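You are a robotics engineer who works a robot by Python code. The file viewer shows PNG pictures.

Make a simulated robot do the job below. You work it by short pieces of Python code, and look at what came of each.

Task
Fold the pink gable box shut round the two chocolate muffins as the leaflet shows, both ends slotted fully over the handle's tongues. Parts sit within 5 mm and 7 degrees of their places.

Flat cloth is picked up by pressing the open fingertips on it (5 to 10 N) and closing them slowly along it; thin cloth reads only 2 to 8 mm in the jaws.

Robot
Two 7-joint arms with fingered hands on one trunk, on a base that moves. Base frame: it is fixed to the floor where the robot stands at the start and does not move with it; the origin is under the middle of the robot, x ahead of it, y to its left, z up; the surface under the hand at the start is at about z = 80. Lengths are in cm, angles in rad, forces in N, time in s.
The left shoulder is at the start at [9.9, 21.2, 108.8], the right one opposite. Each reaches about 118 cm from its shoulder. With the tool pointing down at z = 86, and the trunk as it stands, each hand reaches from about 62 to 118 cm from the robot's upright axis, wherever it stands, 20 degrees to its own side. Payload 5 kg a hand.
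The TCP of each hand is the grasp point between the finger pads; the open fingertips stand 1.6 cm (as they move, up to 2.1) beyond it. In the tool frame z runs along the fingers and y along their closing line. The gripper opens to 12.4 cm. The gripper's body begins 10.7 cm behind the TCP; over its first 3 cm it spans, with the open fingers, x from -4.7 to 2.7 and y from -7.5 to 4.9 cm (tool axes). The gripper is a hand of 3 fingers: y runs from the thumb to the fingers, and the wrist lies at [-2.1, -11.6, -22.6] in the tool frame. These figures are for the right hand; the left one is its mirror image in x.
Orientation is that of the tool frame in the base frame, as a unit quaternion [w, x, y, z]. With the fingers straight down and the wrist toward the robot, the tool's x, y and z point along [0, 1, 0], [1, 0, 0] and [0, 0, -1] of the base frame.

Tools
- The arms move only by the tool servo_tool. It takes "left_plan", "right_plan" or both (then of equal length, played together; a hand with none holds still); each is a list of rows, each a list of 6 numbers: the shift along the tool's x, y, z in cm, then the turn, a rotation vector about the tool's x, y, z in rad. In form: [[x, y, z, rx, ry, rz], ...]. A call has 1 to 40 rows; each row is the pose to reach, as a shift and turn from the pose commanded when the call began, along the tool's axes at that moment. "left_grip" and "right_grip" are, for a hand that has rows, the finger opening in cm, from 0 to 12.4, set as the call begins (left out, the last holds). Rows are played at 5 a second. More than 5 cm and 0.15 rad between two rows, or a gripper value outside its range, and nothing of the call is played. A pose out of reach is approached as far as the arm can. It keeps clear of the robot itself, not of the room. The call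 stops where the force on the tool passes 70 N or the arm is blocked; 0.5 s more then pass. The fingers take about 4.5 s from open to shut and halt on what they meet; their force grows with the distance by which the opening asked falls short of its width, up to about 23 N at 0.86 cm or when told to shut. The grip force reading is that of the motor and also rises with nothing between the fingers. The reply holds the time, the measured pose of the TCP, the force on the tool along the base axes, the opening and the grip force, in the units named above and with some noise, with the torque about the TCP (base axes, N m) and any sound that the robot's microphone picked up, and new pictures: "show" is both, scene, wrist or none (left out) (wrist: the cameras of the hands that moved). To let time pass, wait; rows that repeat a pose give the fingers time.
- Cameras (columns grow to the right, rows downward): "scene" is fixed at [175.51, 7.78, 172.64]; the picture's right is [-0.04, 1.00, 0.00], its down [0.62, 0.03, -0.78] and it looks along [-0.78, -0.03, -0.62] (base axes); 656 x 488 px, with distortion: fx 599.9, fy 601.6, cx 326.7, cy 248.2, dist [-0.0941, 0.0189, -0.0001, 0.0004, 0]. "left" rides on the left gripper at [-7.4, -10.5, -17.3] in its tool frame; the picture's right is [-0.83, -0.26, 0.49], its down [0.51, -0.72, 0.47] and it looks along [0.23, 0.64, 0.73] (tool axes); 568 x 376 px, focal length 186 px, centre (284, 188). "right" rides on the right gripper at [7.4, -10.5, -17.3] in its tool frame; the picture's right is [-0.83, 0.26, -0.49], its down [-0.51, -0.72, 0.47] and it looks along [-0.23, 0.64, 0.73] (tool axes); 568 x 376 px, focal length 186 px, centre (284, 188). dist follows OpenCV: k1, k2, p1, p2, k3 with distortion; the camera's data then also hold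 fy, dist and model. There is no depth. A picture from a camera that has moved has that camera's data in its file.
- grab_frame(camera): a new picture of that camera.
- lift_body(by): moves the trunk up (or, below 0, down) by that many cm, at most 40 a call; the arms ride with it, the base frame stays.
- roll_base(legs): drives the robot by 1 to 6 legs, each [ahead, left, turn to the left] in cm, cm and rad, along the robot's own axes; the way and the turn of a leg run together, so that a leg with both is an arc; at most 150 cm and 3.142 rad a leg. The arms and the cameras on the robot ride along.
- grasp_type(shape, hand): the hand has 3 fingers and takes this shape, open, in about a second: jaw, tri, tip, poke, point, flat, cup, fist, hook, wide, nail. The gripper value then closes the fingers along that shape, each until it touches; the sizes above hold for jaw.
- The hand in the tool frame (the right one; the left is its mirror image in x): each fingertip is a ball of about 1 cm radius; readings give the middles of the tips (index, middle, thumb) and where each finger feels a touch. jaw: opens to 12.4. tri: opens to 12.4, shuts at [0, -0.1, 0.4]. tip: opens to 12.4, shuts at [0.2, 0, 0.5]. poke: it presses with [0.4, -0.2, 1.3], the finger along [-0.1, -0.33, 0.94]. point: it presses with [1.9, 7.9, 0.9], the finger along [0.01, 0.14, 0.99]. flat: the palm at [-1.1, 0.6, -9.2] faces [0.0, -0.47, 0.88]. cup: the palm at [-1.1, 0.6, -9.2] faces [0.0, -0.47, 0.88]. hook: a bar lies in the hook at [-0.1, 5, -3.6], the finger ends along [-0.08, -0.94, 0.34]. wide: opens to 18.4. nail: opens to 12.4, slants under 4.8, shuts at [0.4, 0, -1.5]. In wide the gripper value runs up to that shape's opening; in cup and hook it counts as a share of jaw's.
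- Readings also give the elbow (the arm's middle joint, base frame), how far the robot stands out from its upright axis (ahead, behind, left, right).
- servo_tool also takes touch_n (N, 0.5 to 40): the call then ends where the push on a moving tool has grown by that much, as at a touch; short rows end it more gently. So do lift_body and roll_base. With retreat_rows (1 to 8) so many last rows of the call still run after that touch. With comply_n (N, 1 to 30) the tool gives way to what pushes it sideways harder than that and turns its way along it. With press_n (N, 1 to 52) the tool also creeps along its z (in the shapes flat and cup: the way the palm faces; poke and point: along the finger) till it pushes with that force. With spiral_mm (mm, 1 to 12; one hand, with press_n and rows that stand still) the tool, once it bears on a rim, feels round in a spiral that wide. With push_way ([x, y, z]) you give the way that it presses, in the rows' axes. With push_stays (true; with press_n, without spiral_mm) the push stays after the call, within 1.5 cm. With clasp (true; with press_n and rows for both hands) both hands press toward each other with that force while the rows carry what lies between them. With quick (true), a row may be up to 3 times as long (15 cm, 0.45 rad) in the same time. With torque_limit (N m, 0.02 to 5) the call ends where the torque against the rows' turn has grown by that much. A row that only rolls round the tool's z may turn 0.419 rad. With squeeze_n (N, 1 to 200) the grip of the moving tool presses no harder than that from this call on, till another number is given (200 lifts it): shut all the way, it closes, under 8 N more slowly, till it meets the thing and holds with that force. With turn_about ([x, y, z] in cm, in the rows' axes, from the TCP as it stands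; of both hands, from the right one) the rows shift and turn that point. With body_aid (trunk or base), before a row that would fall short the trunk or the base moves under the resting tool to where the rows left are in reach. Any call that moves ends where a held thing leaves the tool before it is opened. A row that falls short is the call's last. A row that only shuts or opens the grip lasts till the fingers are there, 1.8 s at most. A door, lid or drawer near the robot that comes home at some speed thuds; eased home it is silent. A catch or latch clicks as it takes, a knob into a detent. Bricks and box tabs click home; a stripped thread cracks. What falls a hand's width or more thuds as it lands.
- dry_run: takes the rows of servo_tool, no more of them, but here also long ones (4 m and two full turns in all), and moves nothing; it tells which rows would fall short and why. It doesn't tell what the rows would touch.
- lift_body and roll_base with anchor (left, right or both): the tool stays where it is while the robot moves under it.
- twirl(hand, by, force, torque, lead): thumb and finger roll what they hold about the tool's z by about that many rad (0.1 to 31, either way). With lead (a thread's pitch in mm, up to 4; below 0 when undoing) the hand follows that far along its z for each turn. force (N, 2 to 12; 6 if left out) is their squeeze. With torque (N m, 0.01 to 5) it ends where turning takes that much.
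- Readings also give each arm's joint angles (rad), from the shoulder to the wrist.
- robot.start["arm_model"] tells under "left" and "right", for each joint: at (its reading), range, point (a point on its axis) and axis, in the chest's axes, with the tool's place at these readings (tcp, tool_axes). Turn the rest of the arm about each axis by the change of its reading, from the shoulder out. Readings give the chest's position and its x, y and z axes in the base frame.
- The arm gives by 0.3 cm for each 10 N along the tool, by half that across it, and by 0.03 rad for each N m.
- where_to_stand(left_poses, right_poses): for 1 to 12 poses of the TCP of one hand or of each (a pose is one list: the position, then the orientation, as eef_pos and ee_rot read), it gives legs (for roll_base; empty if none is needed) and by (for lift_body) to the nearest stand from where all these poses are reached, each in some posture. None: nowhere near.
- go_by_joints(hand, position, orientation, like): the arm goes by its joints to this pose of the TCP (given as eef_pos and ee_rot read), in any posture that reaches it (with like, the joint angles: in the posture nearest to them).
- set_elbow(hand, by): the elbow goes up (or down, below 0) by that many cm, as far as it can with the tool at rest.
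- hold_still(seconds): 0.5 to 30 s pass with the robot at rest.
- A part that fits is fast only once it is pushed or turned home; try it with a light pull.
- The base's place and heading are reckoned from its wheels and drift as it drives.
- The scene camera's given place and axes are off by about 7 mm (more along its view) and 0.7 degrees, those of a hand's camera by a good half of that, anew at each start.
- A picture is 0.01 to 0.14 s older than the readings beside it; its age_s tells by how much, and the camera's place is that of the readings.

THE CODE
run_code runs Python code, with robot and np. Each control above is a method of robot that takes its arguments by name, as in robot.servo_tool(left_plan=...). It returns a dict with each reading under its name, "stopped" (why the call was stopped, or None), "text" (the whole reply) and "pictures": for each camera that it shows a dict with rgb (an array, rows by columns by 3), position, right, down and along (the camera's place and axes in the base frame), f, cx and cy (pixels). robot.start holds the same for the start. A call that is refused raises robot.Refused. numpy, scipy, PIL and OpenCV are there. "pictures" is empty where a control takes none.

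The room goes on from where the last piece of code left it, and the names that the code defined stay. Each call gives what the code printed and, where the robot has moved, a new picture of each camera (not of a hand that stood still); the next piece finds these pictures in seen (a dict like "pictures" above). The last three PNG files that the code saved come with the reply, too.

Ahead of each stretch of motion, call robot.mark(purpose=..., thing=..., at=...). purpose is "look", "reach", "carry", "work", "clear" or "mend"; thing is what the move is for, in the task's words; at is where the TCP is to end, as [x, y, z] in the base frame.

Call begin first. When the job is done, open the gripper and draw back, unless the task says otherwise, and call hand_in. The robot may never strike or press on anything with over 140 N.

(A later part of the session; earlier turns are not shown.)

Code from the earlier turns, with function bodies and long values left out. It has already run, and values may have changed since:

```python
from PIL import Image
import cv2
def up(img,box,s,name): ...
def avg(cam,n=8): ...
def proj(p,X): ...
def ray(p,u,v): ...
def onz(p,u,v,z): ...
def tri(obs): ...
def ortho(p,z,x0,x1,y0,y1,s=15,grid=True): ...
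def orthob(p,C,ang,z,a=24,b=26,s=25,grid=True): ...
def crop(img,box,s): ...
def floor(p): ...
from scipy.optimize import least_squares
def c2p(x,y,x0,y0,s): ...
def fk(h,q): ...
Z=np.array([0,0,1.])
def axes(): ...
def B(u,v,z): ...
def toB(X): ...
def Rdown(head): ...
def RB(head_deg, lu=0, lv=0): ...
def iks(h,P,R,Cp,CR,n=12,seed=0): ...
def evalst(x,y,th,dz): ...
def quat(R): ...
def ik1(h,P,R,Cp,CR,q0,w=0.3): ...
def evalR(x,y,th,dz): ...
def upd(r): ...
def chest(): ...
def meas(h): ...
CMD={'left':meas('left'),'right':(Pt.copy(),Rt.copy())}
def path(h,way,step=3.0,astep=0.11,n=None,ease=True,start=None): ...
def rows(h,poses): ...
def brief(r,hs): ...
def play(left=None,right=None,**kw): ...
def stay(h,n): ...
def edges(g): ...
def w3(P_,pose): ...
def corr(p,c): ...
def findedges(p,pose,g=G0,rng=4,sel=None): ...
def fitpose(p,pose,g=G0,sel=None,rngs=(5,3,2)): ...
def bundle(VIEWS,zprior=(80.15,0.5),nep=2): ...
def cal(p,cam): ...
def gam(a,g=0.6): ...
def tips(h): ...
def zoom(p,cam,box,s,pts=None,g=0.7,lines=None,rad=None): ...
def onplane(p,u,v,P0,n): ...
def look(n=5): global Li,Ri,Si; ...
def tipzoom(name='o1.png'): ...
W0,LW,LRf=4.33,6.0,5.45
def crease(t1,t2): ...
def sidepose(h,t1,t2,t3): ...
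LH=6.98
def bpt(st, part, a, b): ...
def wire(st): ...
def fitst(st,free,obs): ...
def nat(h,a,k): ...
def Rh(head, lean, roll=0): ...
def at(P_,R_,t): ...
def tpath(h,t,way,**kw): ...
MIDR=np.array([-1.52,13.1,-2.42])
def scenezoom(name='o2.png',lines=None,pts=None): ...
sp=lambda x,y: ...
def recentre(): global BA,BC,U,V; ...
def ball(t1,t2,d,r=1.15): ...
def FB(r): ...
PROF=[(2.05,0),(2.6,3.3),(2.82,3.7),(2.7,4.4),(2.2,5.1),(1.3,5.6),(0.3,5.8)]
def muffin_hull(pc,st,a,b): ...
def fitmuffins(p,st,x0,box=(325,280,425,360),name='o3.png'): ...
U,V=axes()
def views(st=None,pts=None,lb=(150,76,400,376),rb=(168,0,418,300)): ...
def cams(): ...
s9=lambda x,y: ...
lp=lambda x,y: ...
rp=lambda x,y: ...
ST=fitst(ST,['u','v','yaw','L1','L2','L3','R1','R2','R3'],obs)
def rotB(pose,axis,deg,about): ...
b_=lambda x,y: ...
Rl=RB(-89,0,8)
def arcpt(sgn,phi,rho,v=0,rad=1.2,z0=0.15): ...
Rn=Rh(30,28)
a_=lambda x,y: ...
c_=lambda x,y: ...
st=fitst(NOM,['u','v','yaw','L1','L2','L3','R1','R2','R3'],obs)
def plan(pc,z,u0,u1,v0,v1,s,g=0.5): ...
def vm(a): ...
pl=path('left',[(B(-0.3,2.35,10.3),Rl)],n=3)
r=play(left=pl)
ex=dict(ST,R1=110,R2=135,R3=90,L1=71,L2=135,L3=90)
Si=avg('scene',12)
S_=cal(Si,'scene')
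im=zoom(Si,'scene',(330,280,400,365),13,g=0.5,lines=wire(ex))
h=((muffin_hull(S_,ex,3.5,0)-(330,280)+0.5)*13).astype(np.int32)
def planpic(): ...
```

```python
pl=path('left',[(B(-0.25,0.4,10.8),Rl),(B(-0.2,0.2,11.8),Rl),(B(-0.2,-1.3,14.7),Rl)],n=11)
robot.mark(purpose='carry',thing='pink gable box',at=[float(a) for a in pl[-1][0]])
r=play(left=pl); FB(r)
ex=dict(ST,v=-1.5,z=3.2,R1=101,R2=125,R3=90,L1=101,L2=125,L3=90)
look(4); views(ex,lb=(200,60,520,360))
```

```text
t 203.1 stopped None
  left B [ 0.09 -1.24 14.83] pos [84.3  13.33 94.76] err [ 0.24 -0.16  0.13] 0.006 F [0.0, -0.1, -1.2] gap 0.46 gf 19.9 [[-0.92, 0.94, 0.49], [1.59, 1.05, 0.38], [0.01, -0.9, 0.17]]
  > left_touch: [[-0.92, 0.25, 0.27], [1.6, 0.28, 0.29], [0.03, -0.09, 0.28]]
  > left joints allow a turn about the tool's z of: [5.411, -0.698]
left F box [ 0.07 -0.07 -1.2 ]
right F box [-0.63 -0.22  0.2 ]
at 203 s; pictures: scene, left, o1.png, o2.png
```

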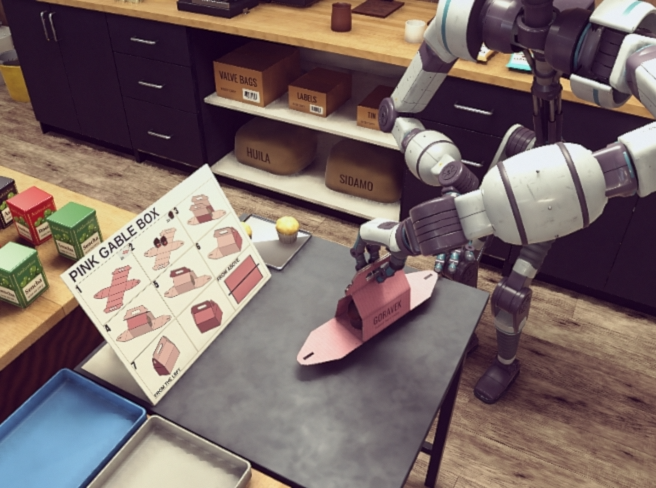

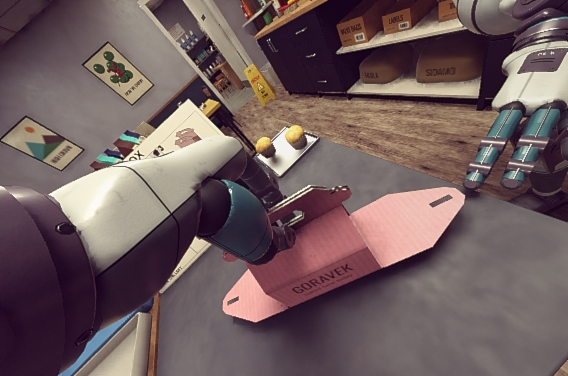

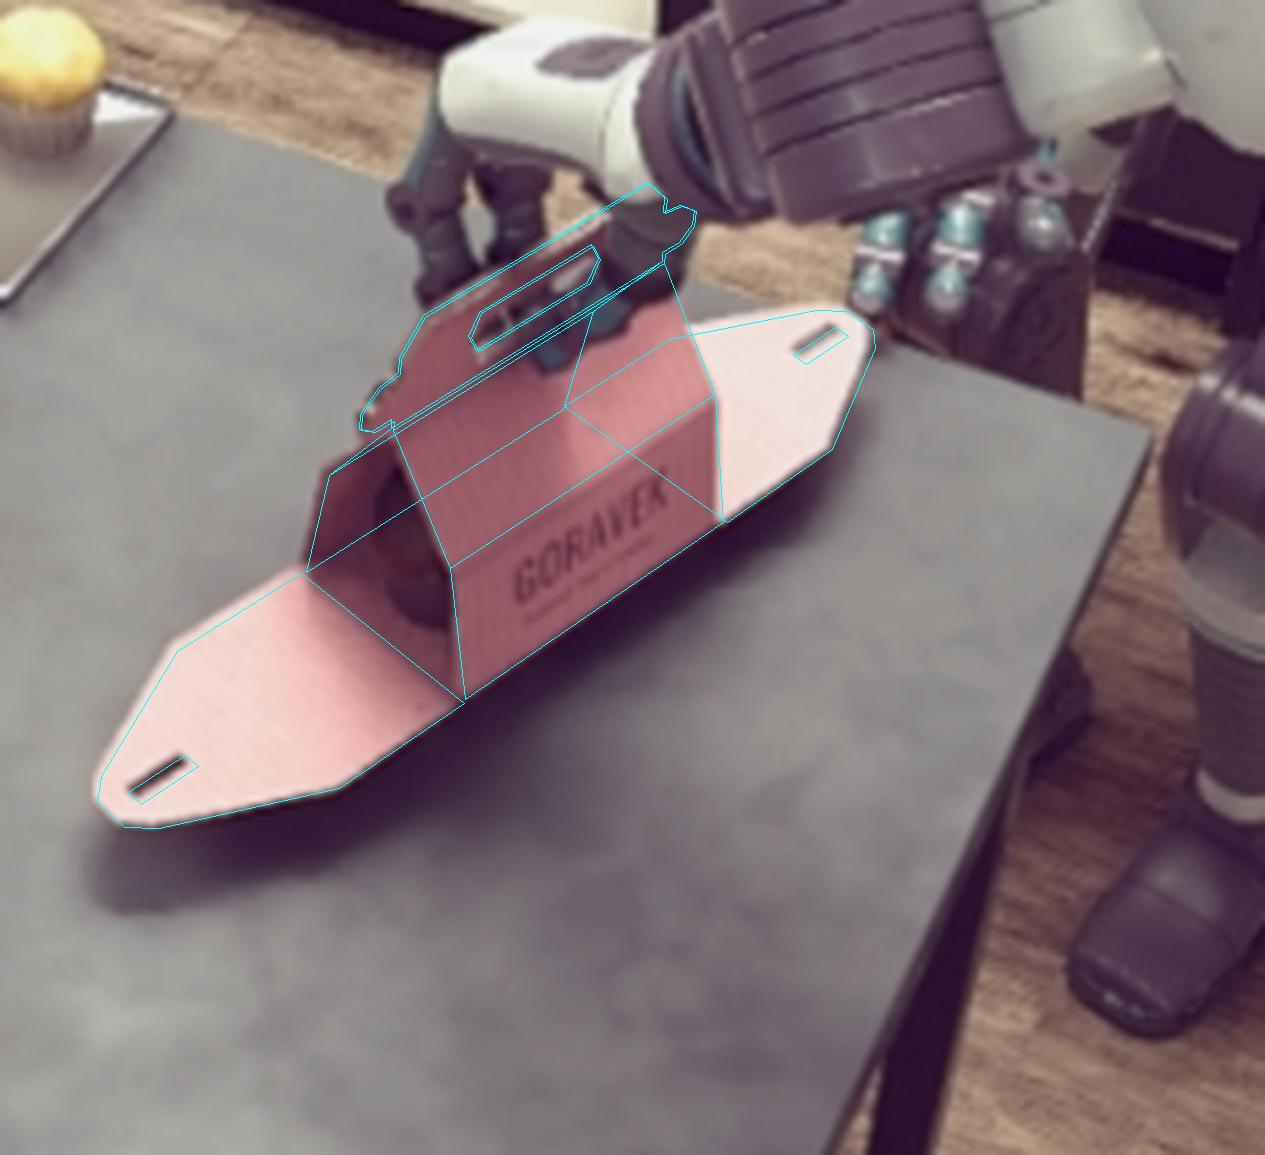

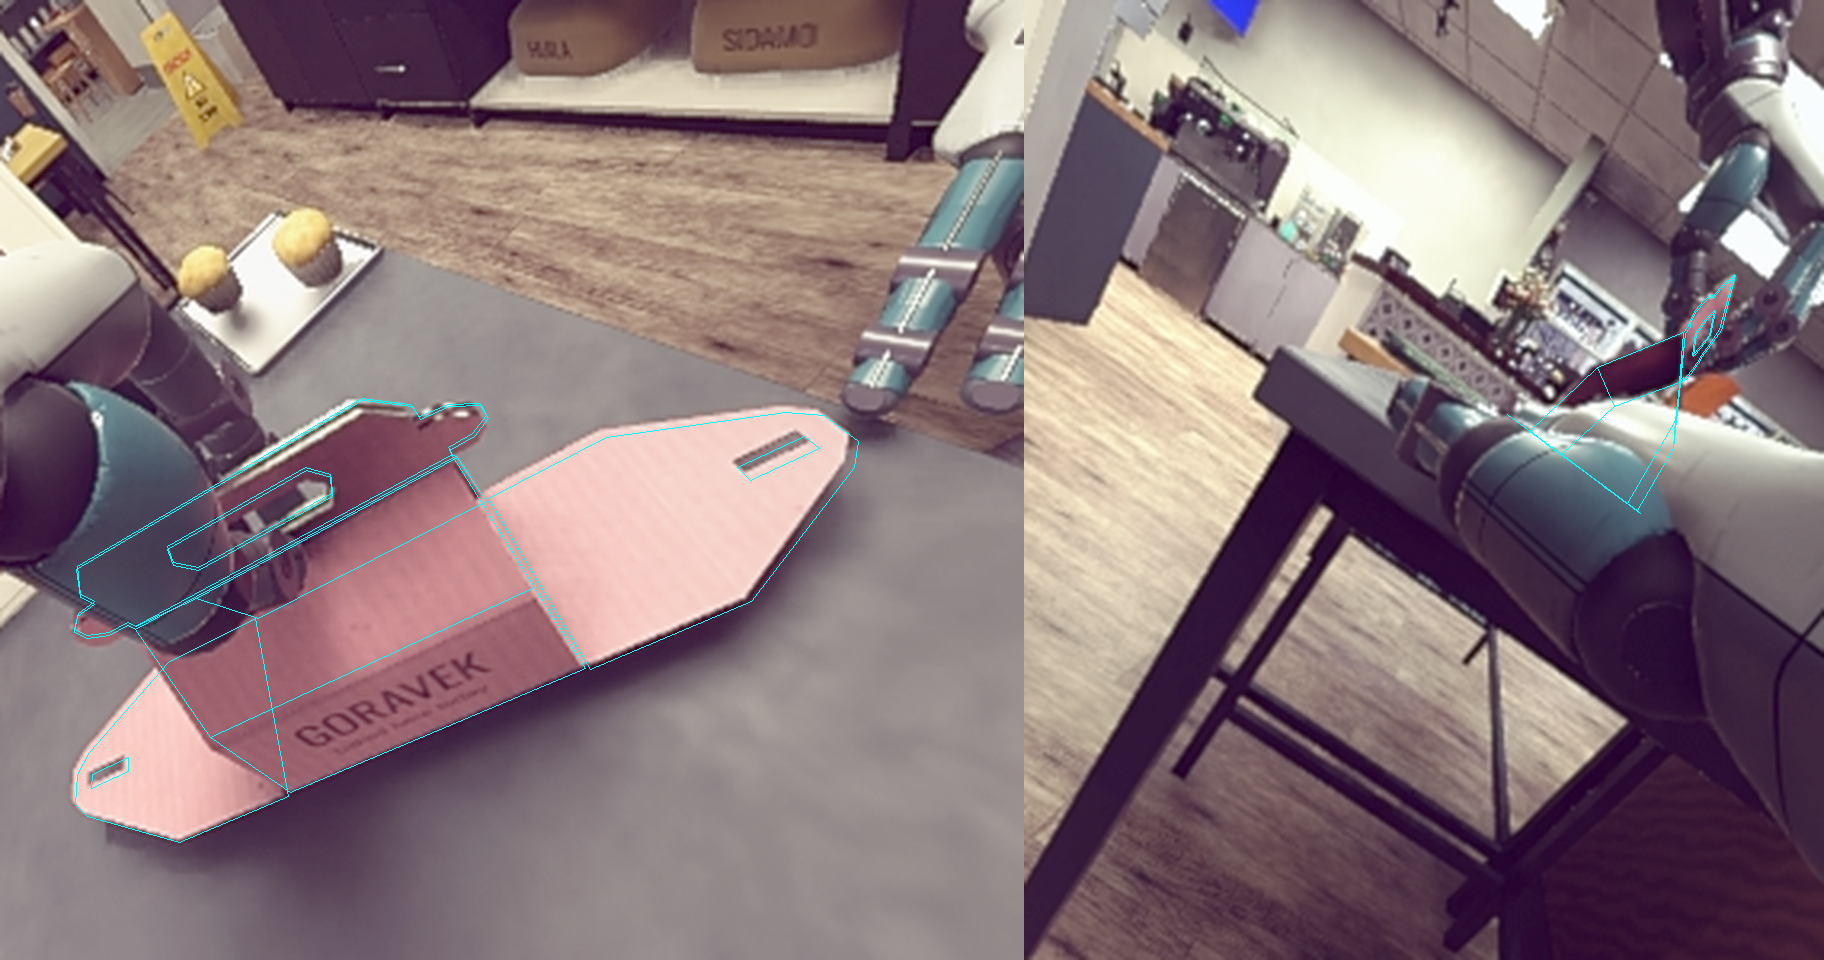

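```python
ST.update(u=0.15,v=-1.65); recentre()
pr=tpath('right',MIDR,[(B(-20.8,-1.1,1.45),Rn),(B(-17.8,-0.8,1.45),Rn)],n=5)
robot.mark(purpose='reach',thing='near end flap of the pink gable box',at=[float(a) for a in pr[-1][0]])
r=play(right=pr,touch_n=4); FB(r)
if not r['stopped']:
    pl=path('left',[(B(-0.3,0.28,11.4),Rl),(B(-0.3,0.27,10.0),Rl)],n=7)
    robot.mark(purpose='carry',thing='pink gable box',at=[float(a) for a in pl[-1][0]])
    r=play(left=pl); FB(r)
    way=[(arcpt(-1,ph,rho,v),Rn) for ph,rho,v in[(22,10.6,-0.8),(35,9.9,-0.7),(50,9.0,-0.5),(65,8.3,-0.3)]]
    pr=tpath('right',MIDR,way,n=10)
    robot.mark(purpose='work',thing='near end flap of the pink gable box',at=[float(a) for a in pr[-1][0]])
    r=play(right=pr,touch_n=7); FB(r)
ex=dict(ST,L1=88,L2=144,L3=90,R1=88,R2=144,R3=90,EN=65)
look(4); views(ex,lb=(200,60,520,360))
```

```text
box [84.05 13.   79.93] -0.805
t 206.3 stopped None
  right B [-27.75  -4.84  -6.75] pos [61.33 29.66 73.18] err [-0.23 -0.02  0.09] 0.006 F [0.1, -0.1, -0.2] gap 11.92 gf 0.1 [[1.7, 11.88, -3.07], [-1.53, 13.09, -2.34], [5.04, 6.96, -5.85]]
  > left_touch: [[-0.91, 0.25, 0.29], [1.49, 0.21, 0.37], [-0.19, -0.17, 0.33]]
  > right joints allow a turn about the tool's z of: [0.873, -5.236]
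left F box [-0.21 -0.22 -1.4 ]
right F box [ 0.14  0.   -0.2 ]
t 208.2 stopped None
  left B [-0.1   0.12 10.41] pos [84.06 13.15 90.34] err [ 0.03 -0.25  0.41] 0.012 F [0.1, 0.3, 9.9] gap 0.46 gf 20.2 [[-0.92, 0.94, 0.49], [1.44, 1.01, 0.36], [-0.1, -0.92, 0.15]]
  > left_touch: [[-0.9, 0.29, 0.24], [1.4, 0.52, 1.14], [-0.14, -0.18, 0.4]]
  > right_touch: [-, [-1.34, 12.71, -4.3], -]
  > left joints allow a turn about the tool's z of: [5.411, -0.698]
left F box [-0.15  0.28  9.9 ]
right F box [ 1.04  1.08 -1.2 ]
t 212.2 stopped None
  right B [-21.7   -4.36  -1.  ] pos [65.87 25.63 78.93] err [-0.27 -0.01  0.12] 0.006 F [-0.1, -0.1, -0.4] gap 11.92 gf 0.0 [[1.7, 11.88, -3.07], [-1.46, 13.06, -2.35], [5.04, 6.96, -5.85]]
  > left_touch: [[-1.08, 0.3, 0.3], [1.77, 0.52, 1.1], [-0.06, -0.21, 0.43]]
  > right_touch: [-, [-2.0, 14.12, -2.06], -]
  > right joints allow a turn about the tool's z of: [1.047, -5.236]
left F box [0.14 0.14 7.7 ]
right F box [ 0.   -0.14 -0.4 ]
at 212 s; pictures: scene, right, left, o1.png, o2.png
```

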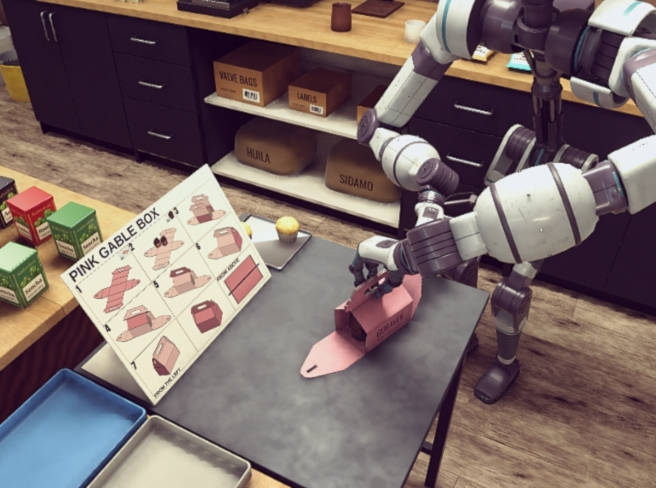

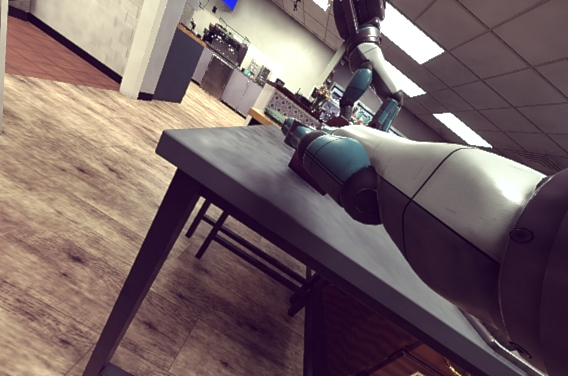

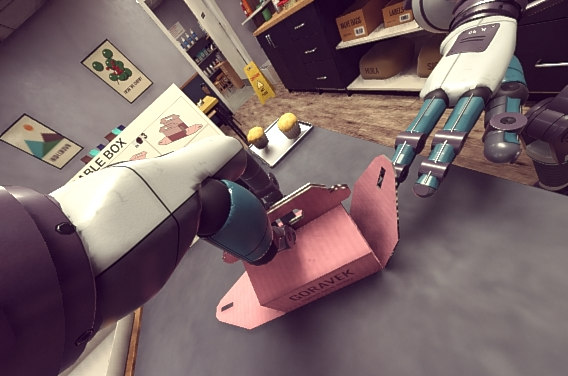

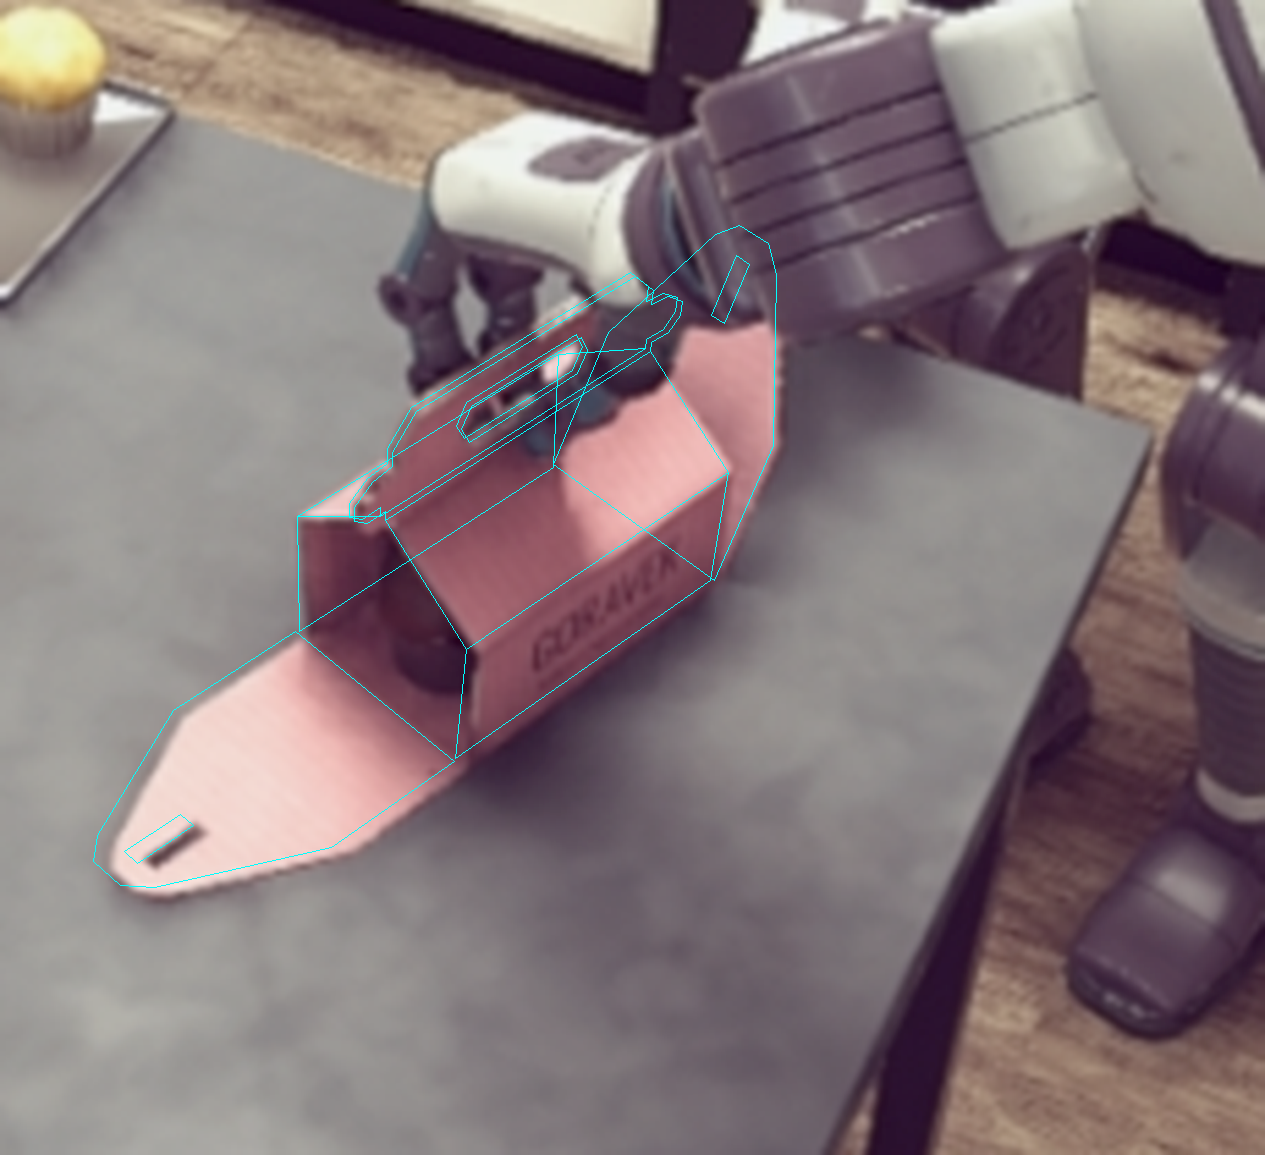

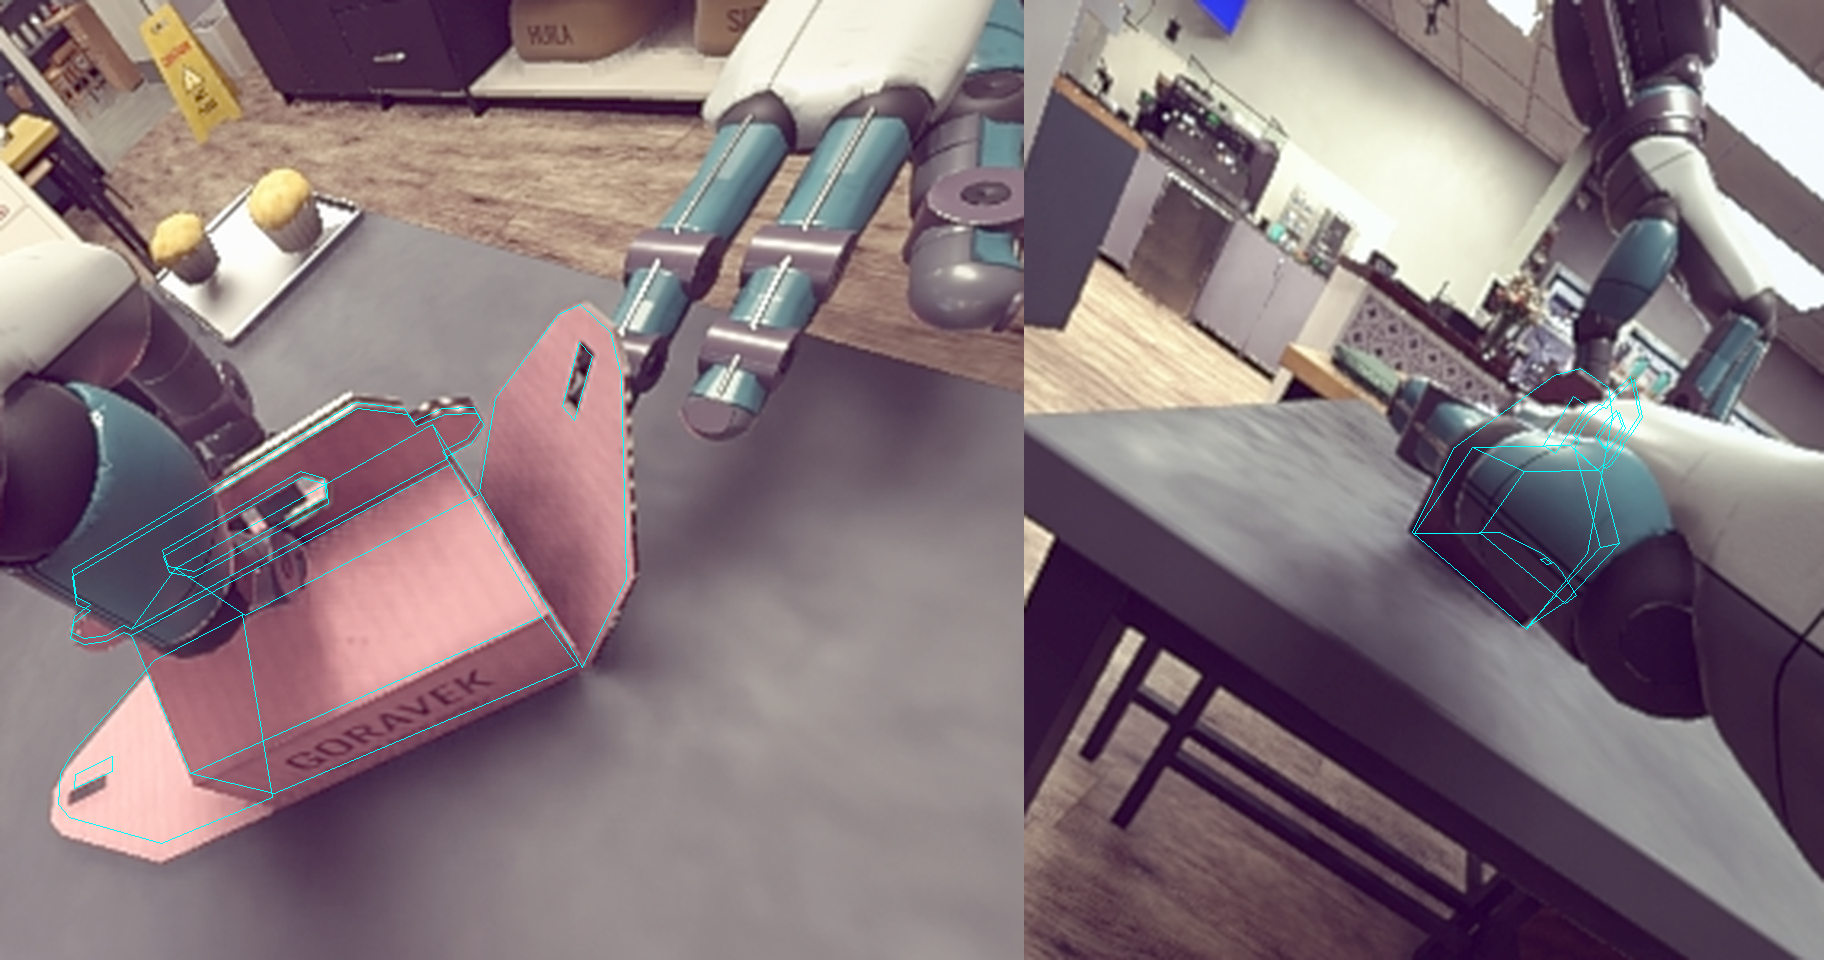

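```python
look(8)
Image.fromarray(zoom(Si,'scene',(295,275,430,385),9,g=0.55)).save('a.png')
Image.fromarray(zoom(Li,'left',(210,140,420,340),7,g=0.7)).save('c.png')
```

```text
at 212 s; pictures: a.png, c.png
```

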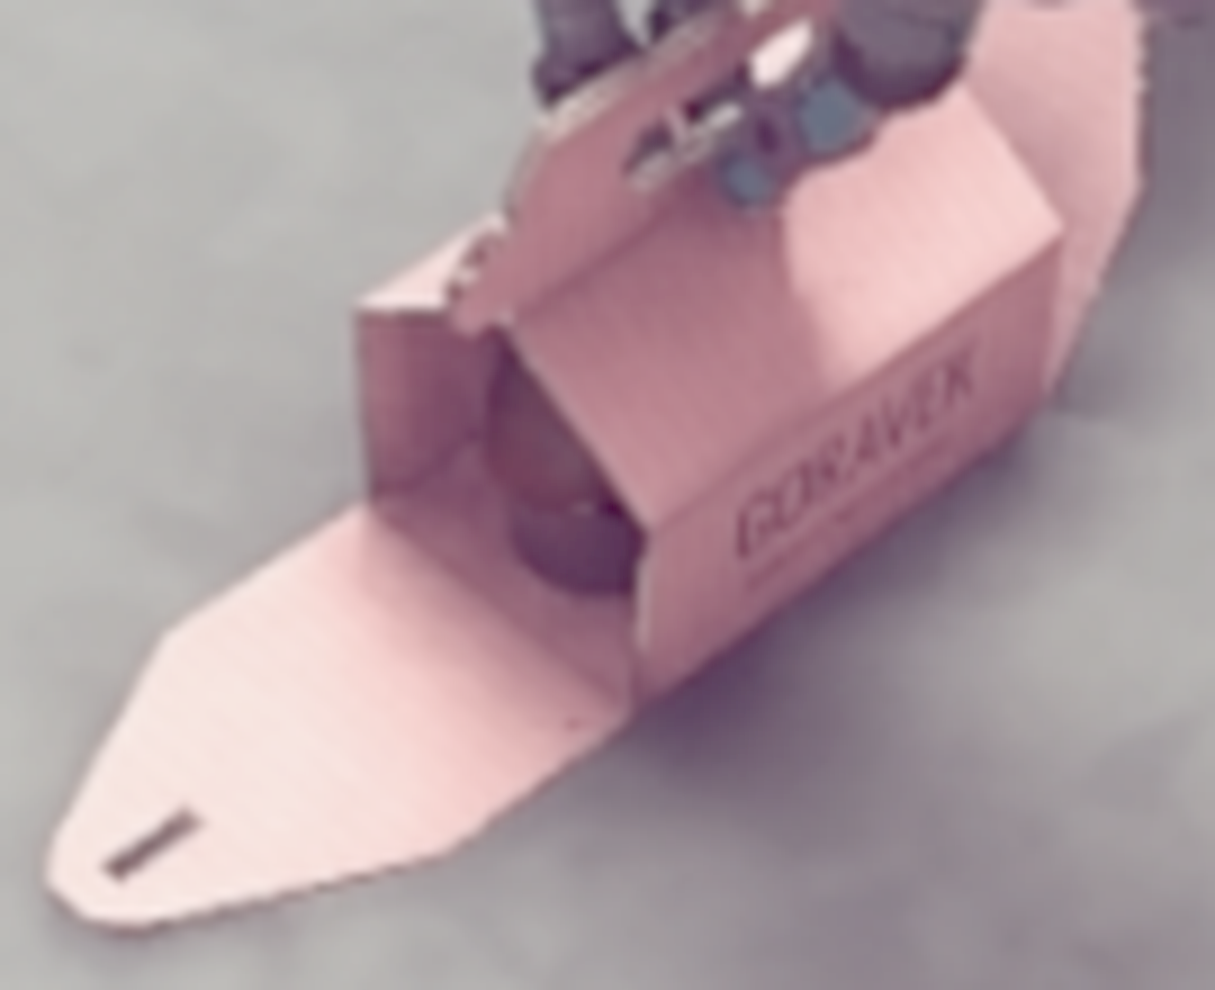

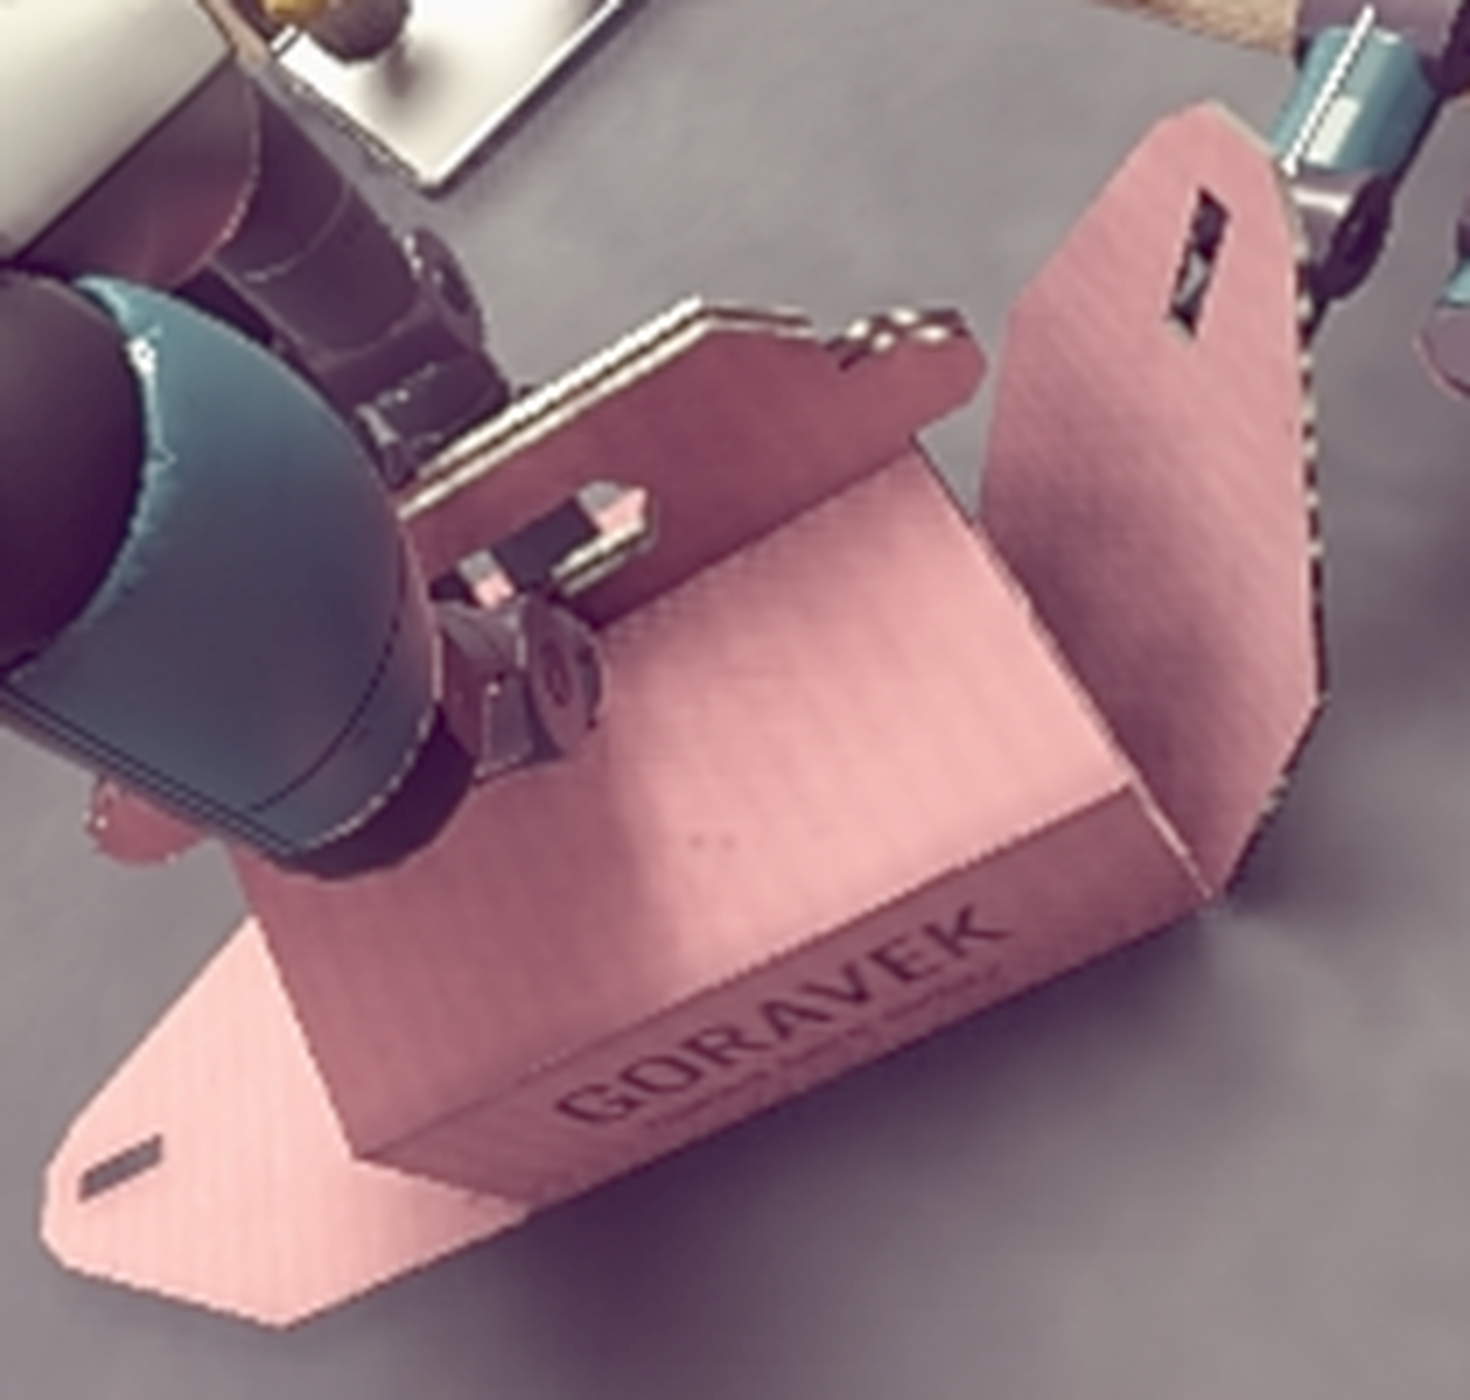

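```python
def side(v,z):
    # wall and roof angles for a ridge point at v (outward positive), z above the hinge
    dx=v-W0; c=np.hypot(dx,z); a0=np.degrees(np.arctan2(z,dx))
    a=np.degrees(np.arccos(np.clip((LW**2+c*c-LRf**2)/(2*LW*c),-1,1))); b=np.degrees(np.arccos(np.clip((LRf**2+c*c-LW**2)/(2*LRf*c),-1,1)))
    return a0-a,a0+b
def tied(st):
    s=dict(st); s['L1'],s['L2']=side(s['av']+0.13,s['az']-0.15-s['d']/2); s['R1'],s['R2']=side(-s['av']+0.13,s['az']-0.15+s['d']/2)
    s['L3']=90-s['tilt']; s['R3']=90+s['tilt']; return s
def bpo(st,part,a,b,o=0):
    # point on a panel, o along its outer normal
    p=bpt(st,part,a,b)
    if o==0: return p
    n=np.cross(bpt(st,part,a+1,b)-p,bpt(st,part,a,b+1)-p)
    sg={'L':-1,'R':1}.get(part[0],1 if part=='EF' else -1)
    return p+sg*o*n
def fit2(st,free,obs,pics,wsh=0.7):
    x0=np.array([st[k] for k in free]+[0]*(2*len(pics)),float); n=len(free)
    def f(x):
        s=dict(st); s.update(zip(free,x)); s=tied(s)
        return np.concatenate([proj(pics[i],bpo(s,*k))+x[n+2*i:n+2*i+2]-uv for i,k,uv in obs]+[0.01*(x-x0)[:n],wsh*x[n:]])
    s=least_squares(f,x0); o=dict(st); o.update(zip(free,s.x)); o=tied(o)
    sd=np.sqrt(np.diag(np.linalg.inv(s.jac.T@s.jac)))*np.sqrt(np.mean(s.fun**2))
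    print({k:(round(float(o[k]),2),round(float(e),2)) for k,e in zip(free,sd)},'shift',np.round(s.x[n:],1),'res',np.round(s.fun[:2*len(obs)],1)); return o
S_,L_=cal(Si,'scene'),cal(Li,'left')
a_=lambda x,y:c2p(x,y,295,275,9); c_=lambda x,y:c2p(x,y,210,140,7)
obs=[(0,('EF',-4.43,6.2,-.1),a_(168,632)),(0,('EF',4.43,6.2,-.1),a_(450,846)),(0,('EF',0,10.62,-.1),a_(153,843)),
(0,('R1',LH,0.1,.1),a_(368,498)),(0,('R1',LH,LW,.1),a_(356,304)),(0,('L2',LH,LRf),a_(510,330)),(0,('L1',LH,LW),a_(650,527)),(0,('L1',LH,0),a_(638,703)),(0,('L3',5.65,4.5),a_(552,127)),(0,('L1',-LH,LW,.1),a_(1064,228)),(0,('EN',4.43,6.2,-.1),a_(1140,186)),
(1,('EN',0,10.62,-.1),c_(1198,264)),(1,('EN',-.35,11.95,-.1),c_(1202,184)),(1,('EN',4.43,6.2,-.1),c_(1316,700)),(1,('EN',-4.43,6.2,-.1),c_(1012,312)),(1,('EF',0,10.62,-.1),c_(121,1168)),(1,('EF',4.43,6.2,-.1),c_(283,1327)),
(1,('L1',-LH,0,.1),c_(1208,895)),(1,('L1',LH,0,.1),c_(528,1214)),(1,('L1',-LH,LW,.1),c_(1128,780)),(1,('L1',LH,LW,.1),c_(356,1158)),(1,('L2',-LH,LRf,.1),c_(914,452)),(1,('L3',-5.65,4.5),c_(708,322)),(1,('R3',-5.65,4.5),c_(698,302)),(1,('L3',-8.55,1.3,.1),c_(980,385))]
st=fit2(dict(ST,av=0,az=9.4,d=0,tilt=0,EN=63),['u','v','yaw','av','az','tilt','EN','d'],obs,[S_,L_])
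Image.fromarray(zoom(Li,'left',(210,140,420,340),7,g=0.7,lines=wire(st))).save('c.png')
```

```text
{'u': (-0.09, 0.09), 'v': (0.29, 0.08), 'yaw': (1.8, 0.15), 'av': (-0.34, 0.09), 'az': (9.11, 0.11), 'tilt': (-3.06, 1.29), 'EN': (63.44, 0.35), 'd': (0.3, 0.12)} shift [ 0.4 -0.4 -1.1  0.3] res [ 0.2  0.2 -1.   0.7  0.5  0.2  0.1 -0.2 -0.2 -0.  -0.4 -0.8  0.4 -0.4
 -0.1  0.1 -0.4  1.3  0.6 -0.2  0.1 -0.7  0.1  0.9  0.6 -0.3 -0.5 -0.
 -0.9  0.   0.7  0.1  0.1 -0.5 -0.6  1.1  1.5 -0.8 -0.3  1.1 -0.3  0.9
 -0.1  0.4  0.6  0.7 -0.2  0.1 -0.1 -3.9]
at 212 s; pictures: c.png
```

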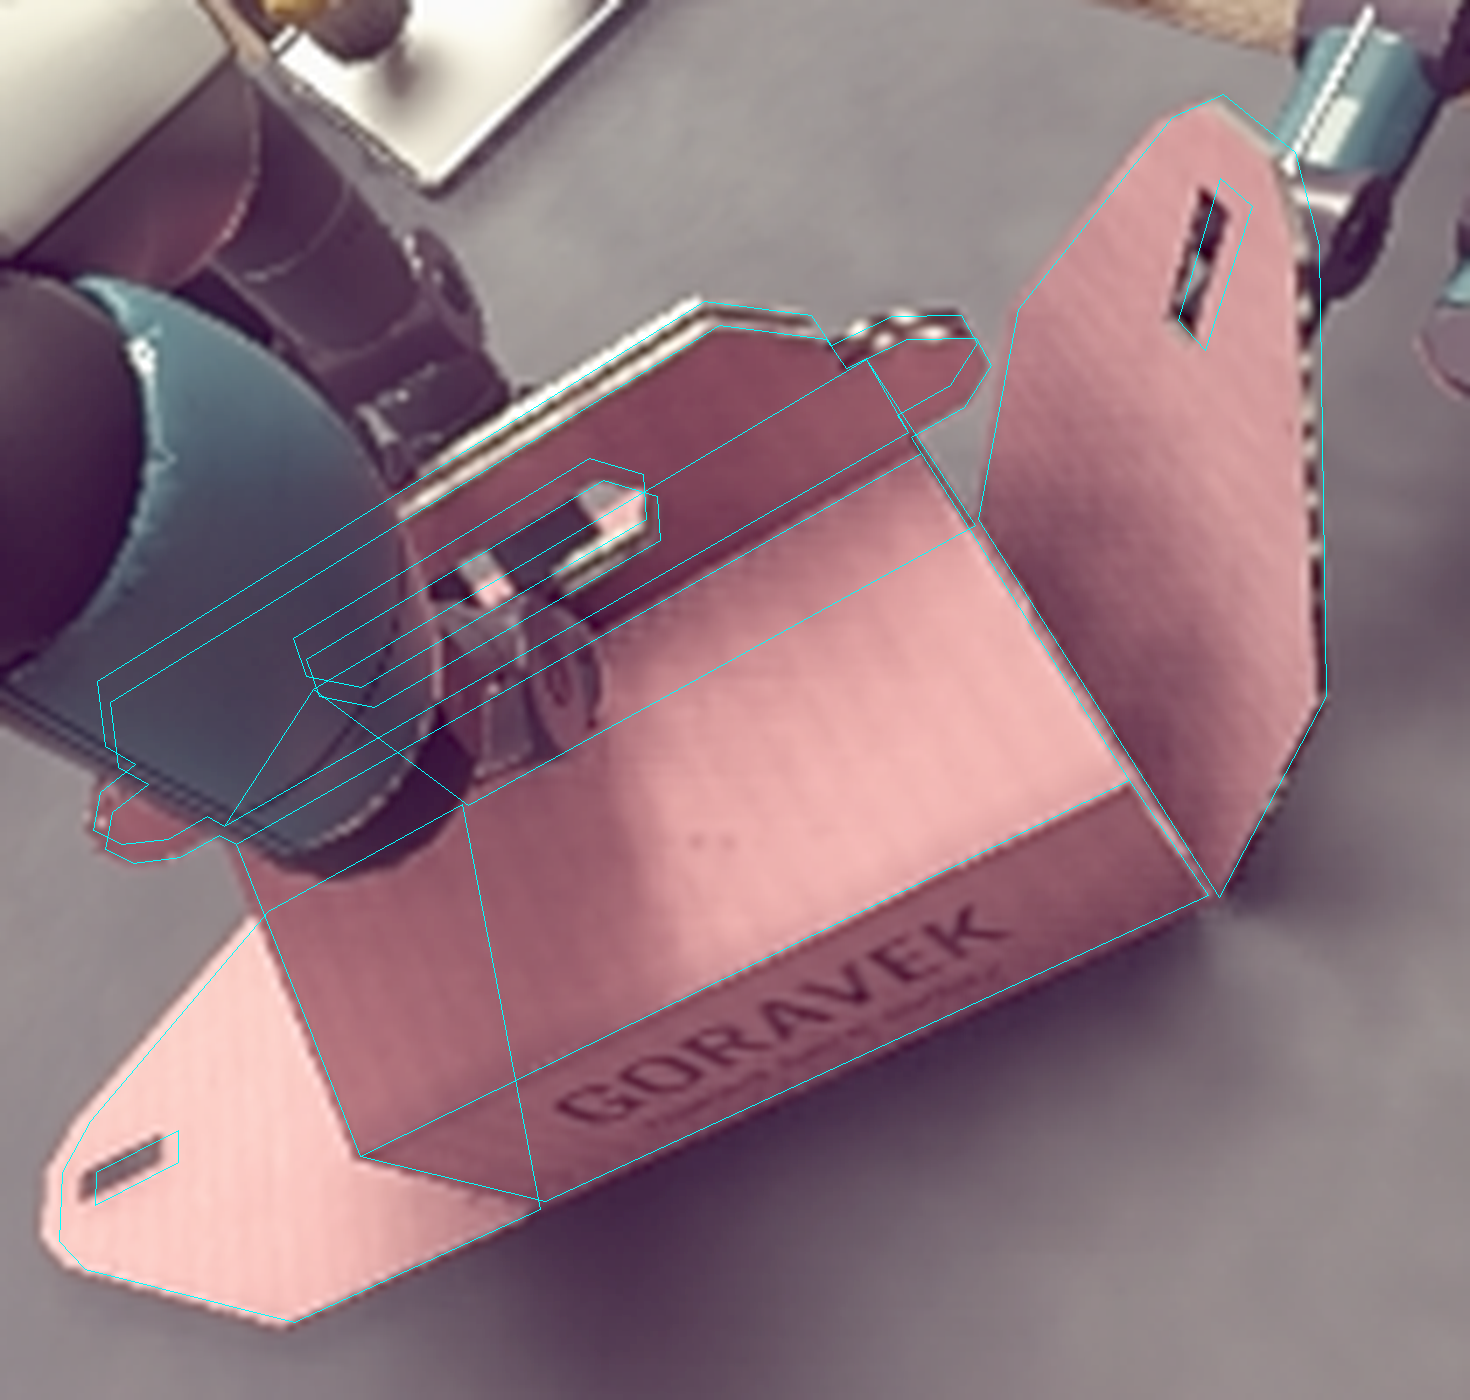

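```python
ST.update(st); recentre()
p0=CMD['left'][0]; print(toB(p0), toB(CMD['right'][0]+CMD['right'][1]@MIDR), toB(arcpt(-1,63.4,8.3,0,1.1)))
pl=path('left',[(p0+0.36*V+0.1*Z,Rl)],n=3); pl+=[pl[-1]]*2
pr=tpath('right',MIDR,[(arcpt(-1,80,7.8,-0.2,1.05),Rn)],n=5)
robot.mark(purpose='work',thing='near end flap of the pink gable box',at=[float(a) for a in pr[-1][0]])
r=play(left=pl,right=pr); FB(r)
look(8)
ex=tied(dict(ST,av=0.02,az=9.3,EN=80))
Image.fromarray(zoom(Si,'scene',(295,275,430,385),9,g=0.55,lines=wire(ex))).save('a.png')
Image.fromarray(zoom(Li,'left',(290,140,400,280),9,g=0.7)).save('c.png')
```

```text
box [84.19 13.27 79.93] -0.774
[-0.20789097 -0.01470315 10.        ] [-11.63546266  -0.22589113   7.16521272] [-1.18199701e+01  1.53349239e-15  7.07894517e+00]
t 213.7 stopped None
  left B [-0.14  0.21 10.43] pos [84.24 13.51 90.36] err [-0.05 -0.15  0.33] 0.005 F [0.3, 0.0, 6.4] gap 0.45 gf 19.6 [[-0.92, 0.94, 0.49], [1.62, 1.06, 0.4], [-0.1, -0.92, 0.15]]
  right B [-19.76  -3.78  -0.6 ] pos [67.42 24.38 79.33] err [-0.26  0.21  0.04] 0.006 F [-0.9, -0.2, 0.6] gap 11.92 gf 0.1 [[1.7, 11.88, -3.07], [-1.46, 13.07, -2.38], [5.04, 6.96, -5.85]]
  > left_touch: [[-1.02, 0.26, 0.25], [1.76, 0.51, 1.02], [-0.14, -0.2, 0.46]]
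  > right_touch: [-, [-2.1, 14.18, -2.21], -]
  > left joints allow a turn about the tool's z of: [5.411, -0.698]
  > right joints allow a turn about the tool's z of: [1.047, -5.236]
left F box [0.21 0.21 6.4 ]
right F box [-0.5  -0.77  0.6 ]
at 214 s; pictures: scene, right, a.png, c.png
```

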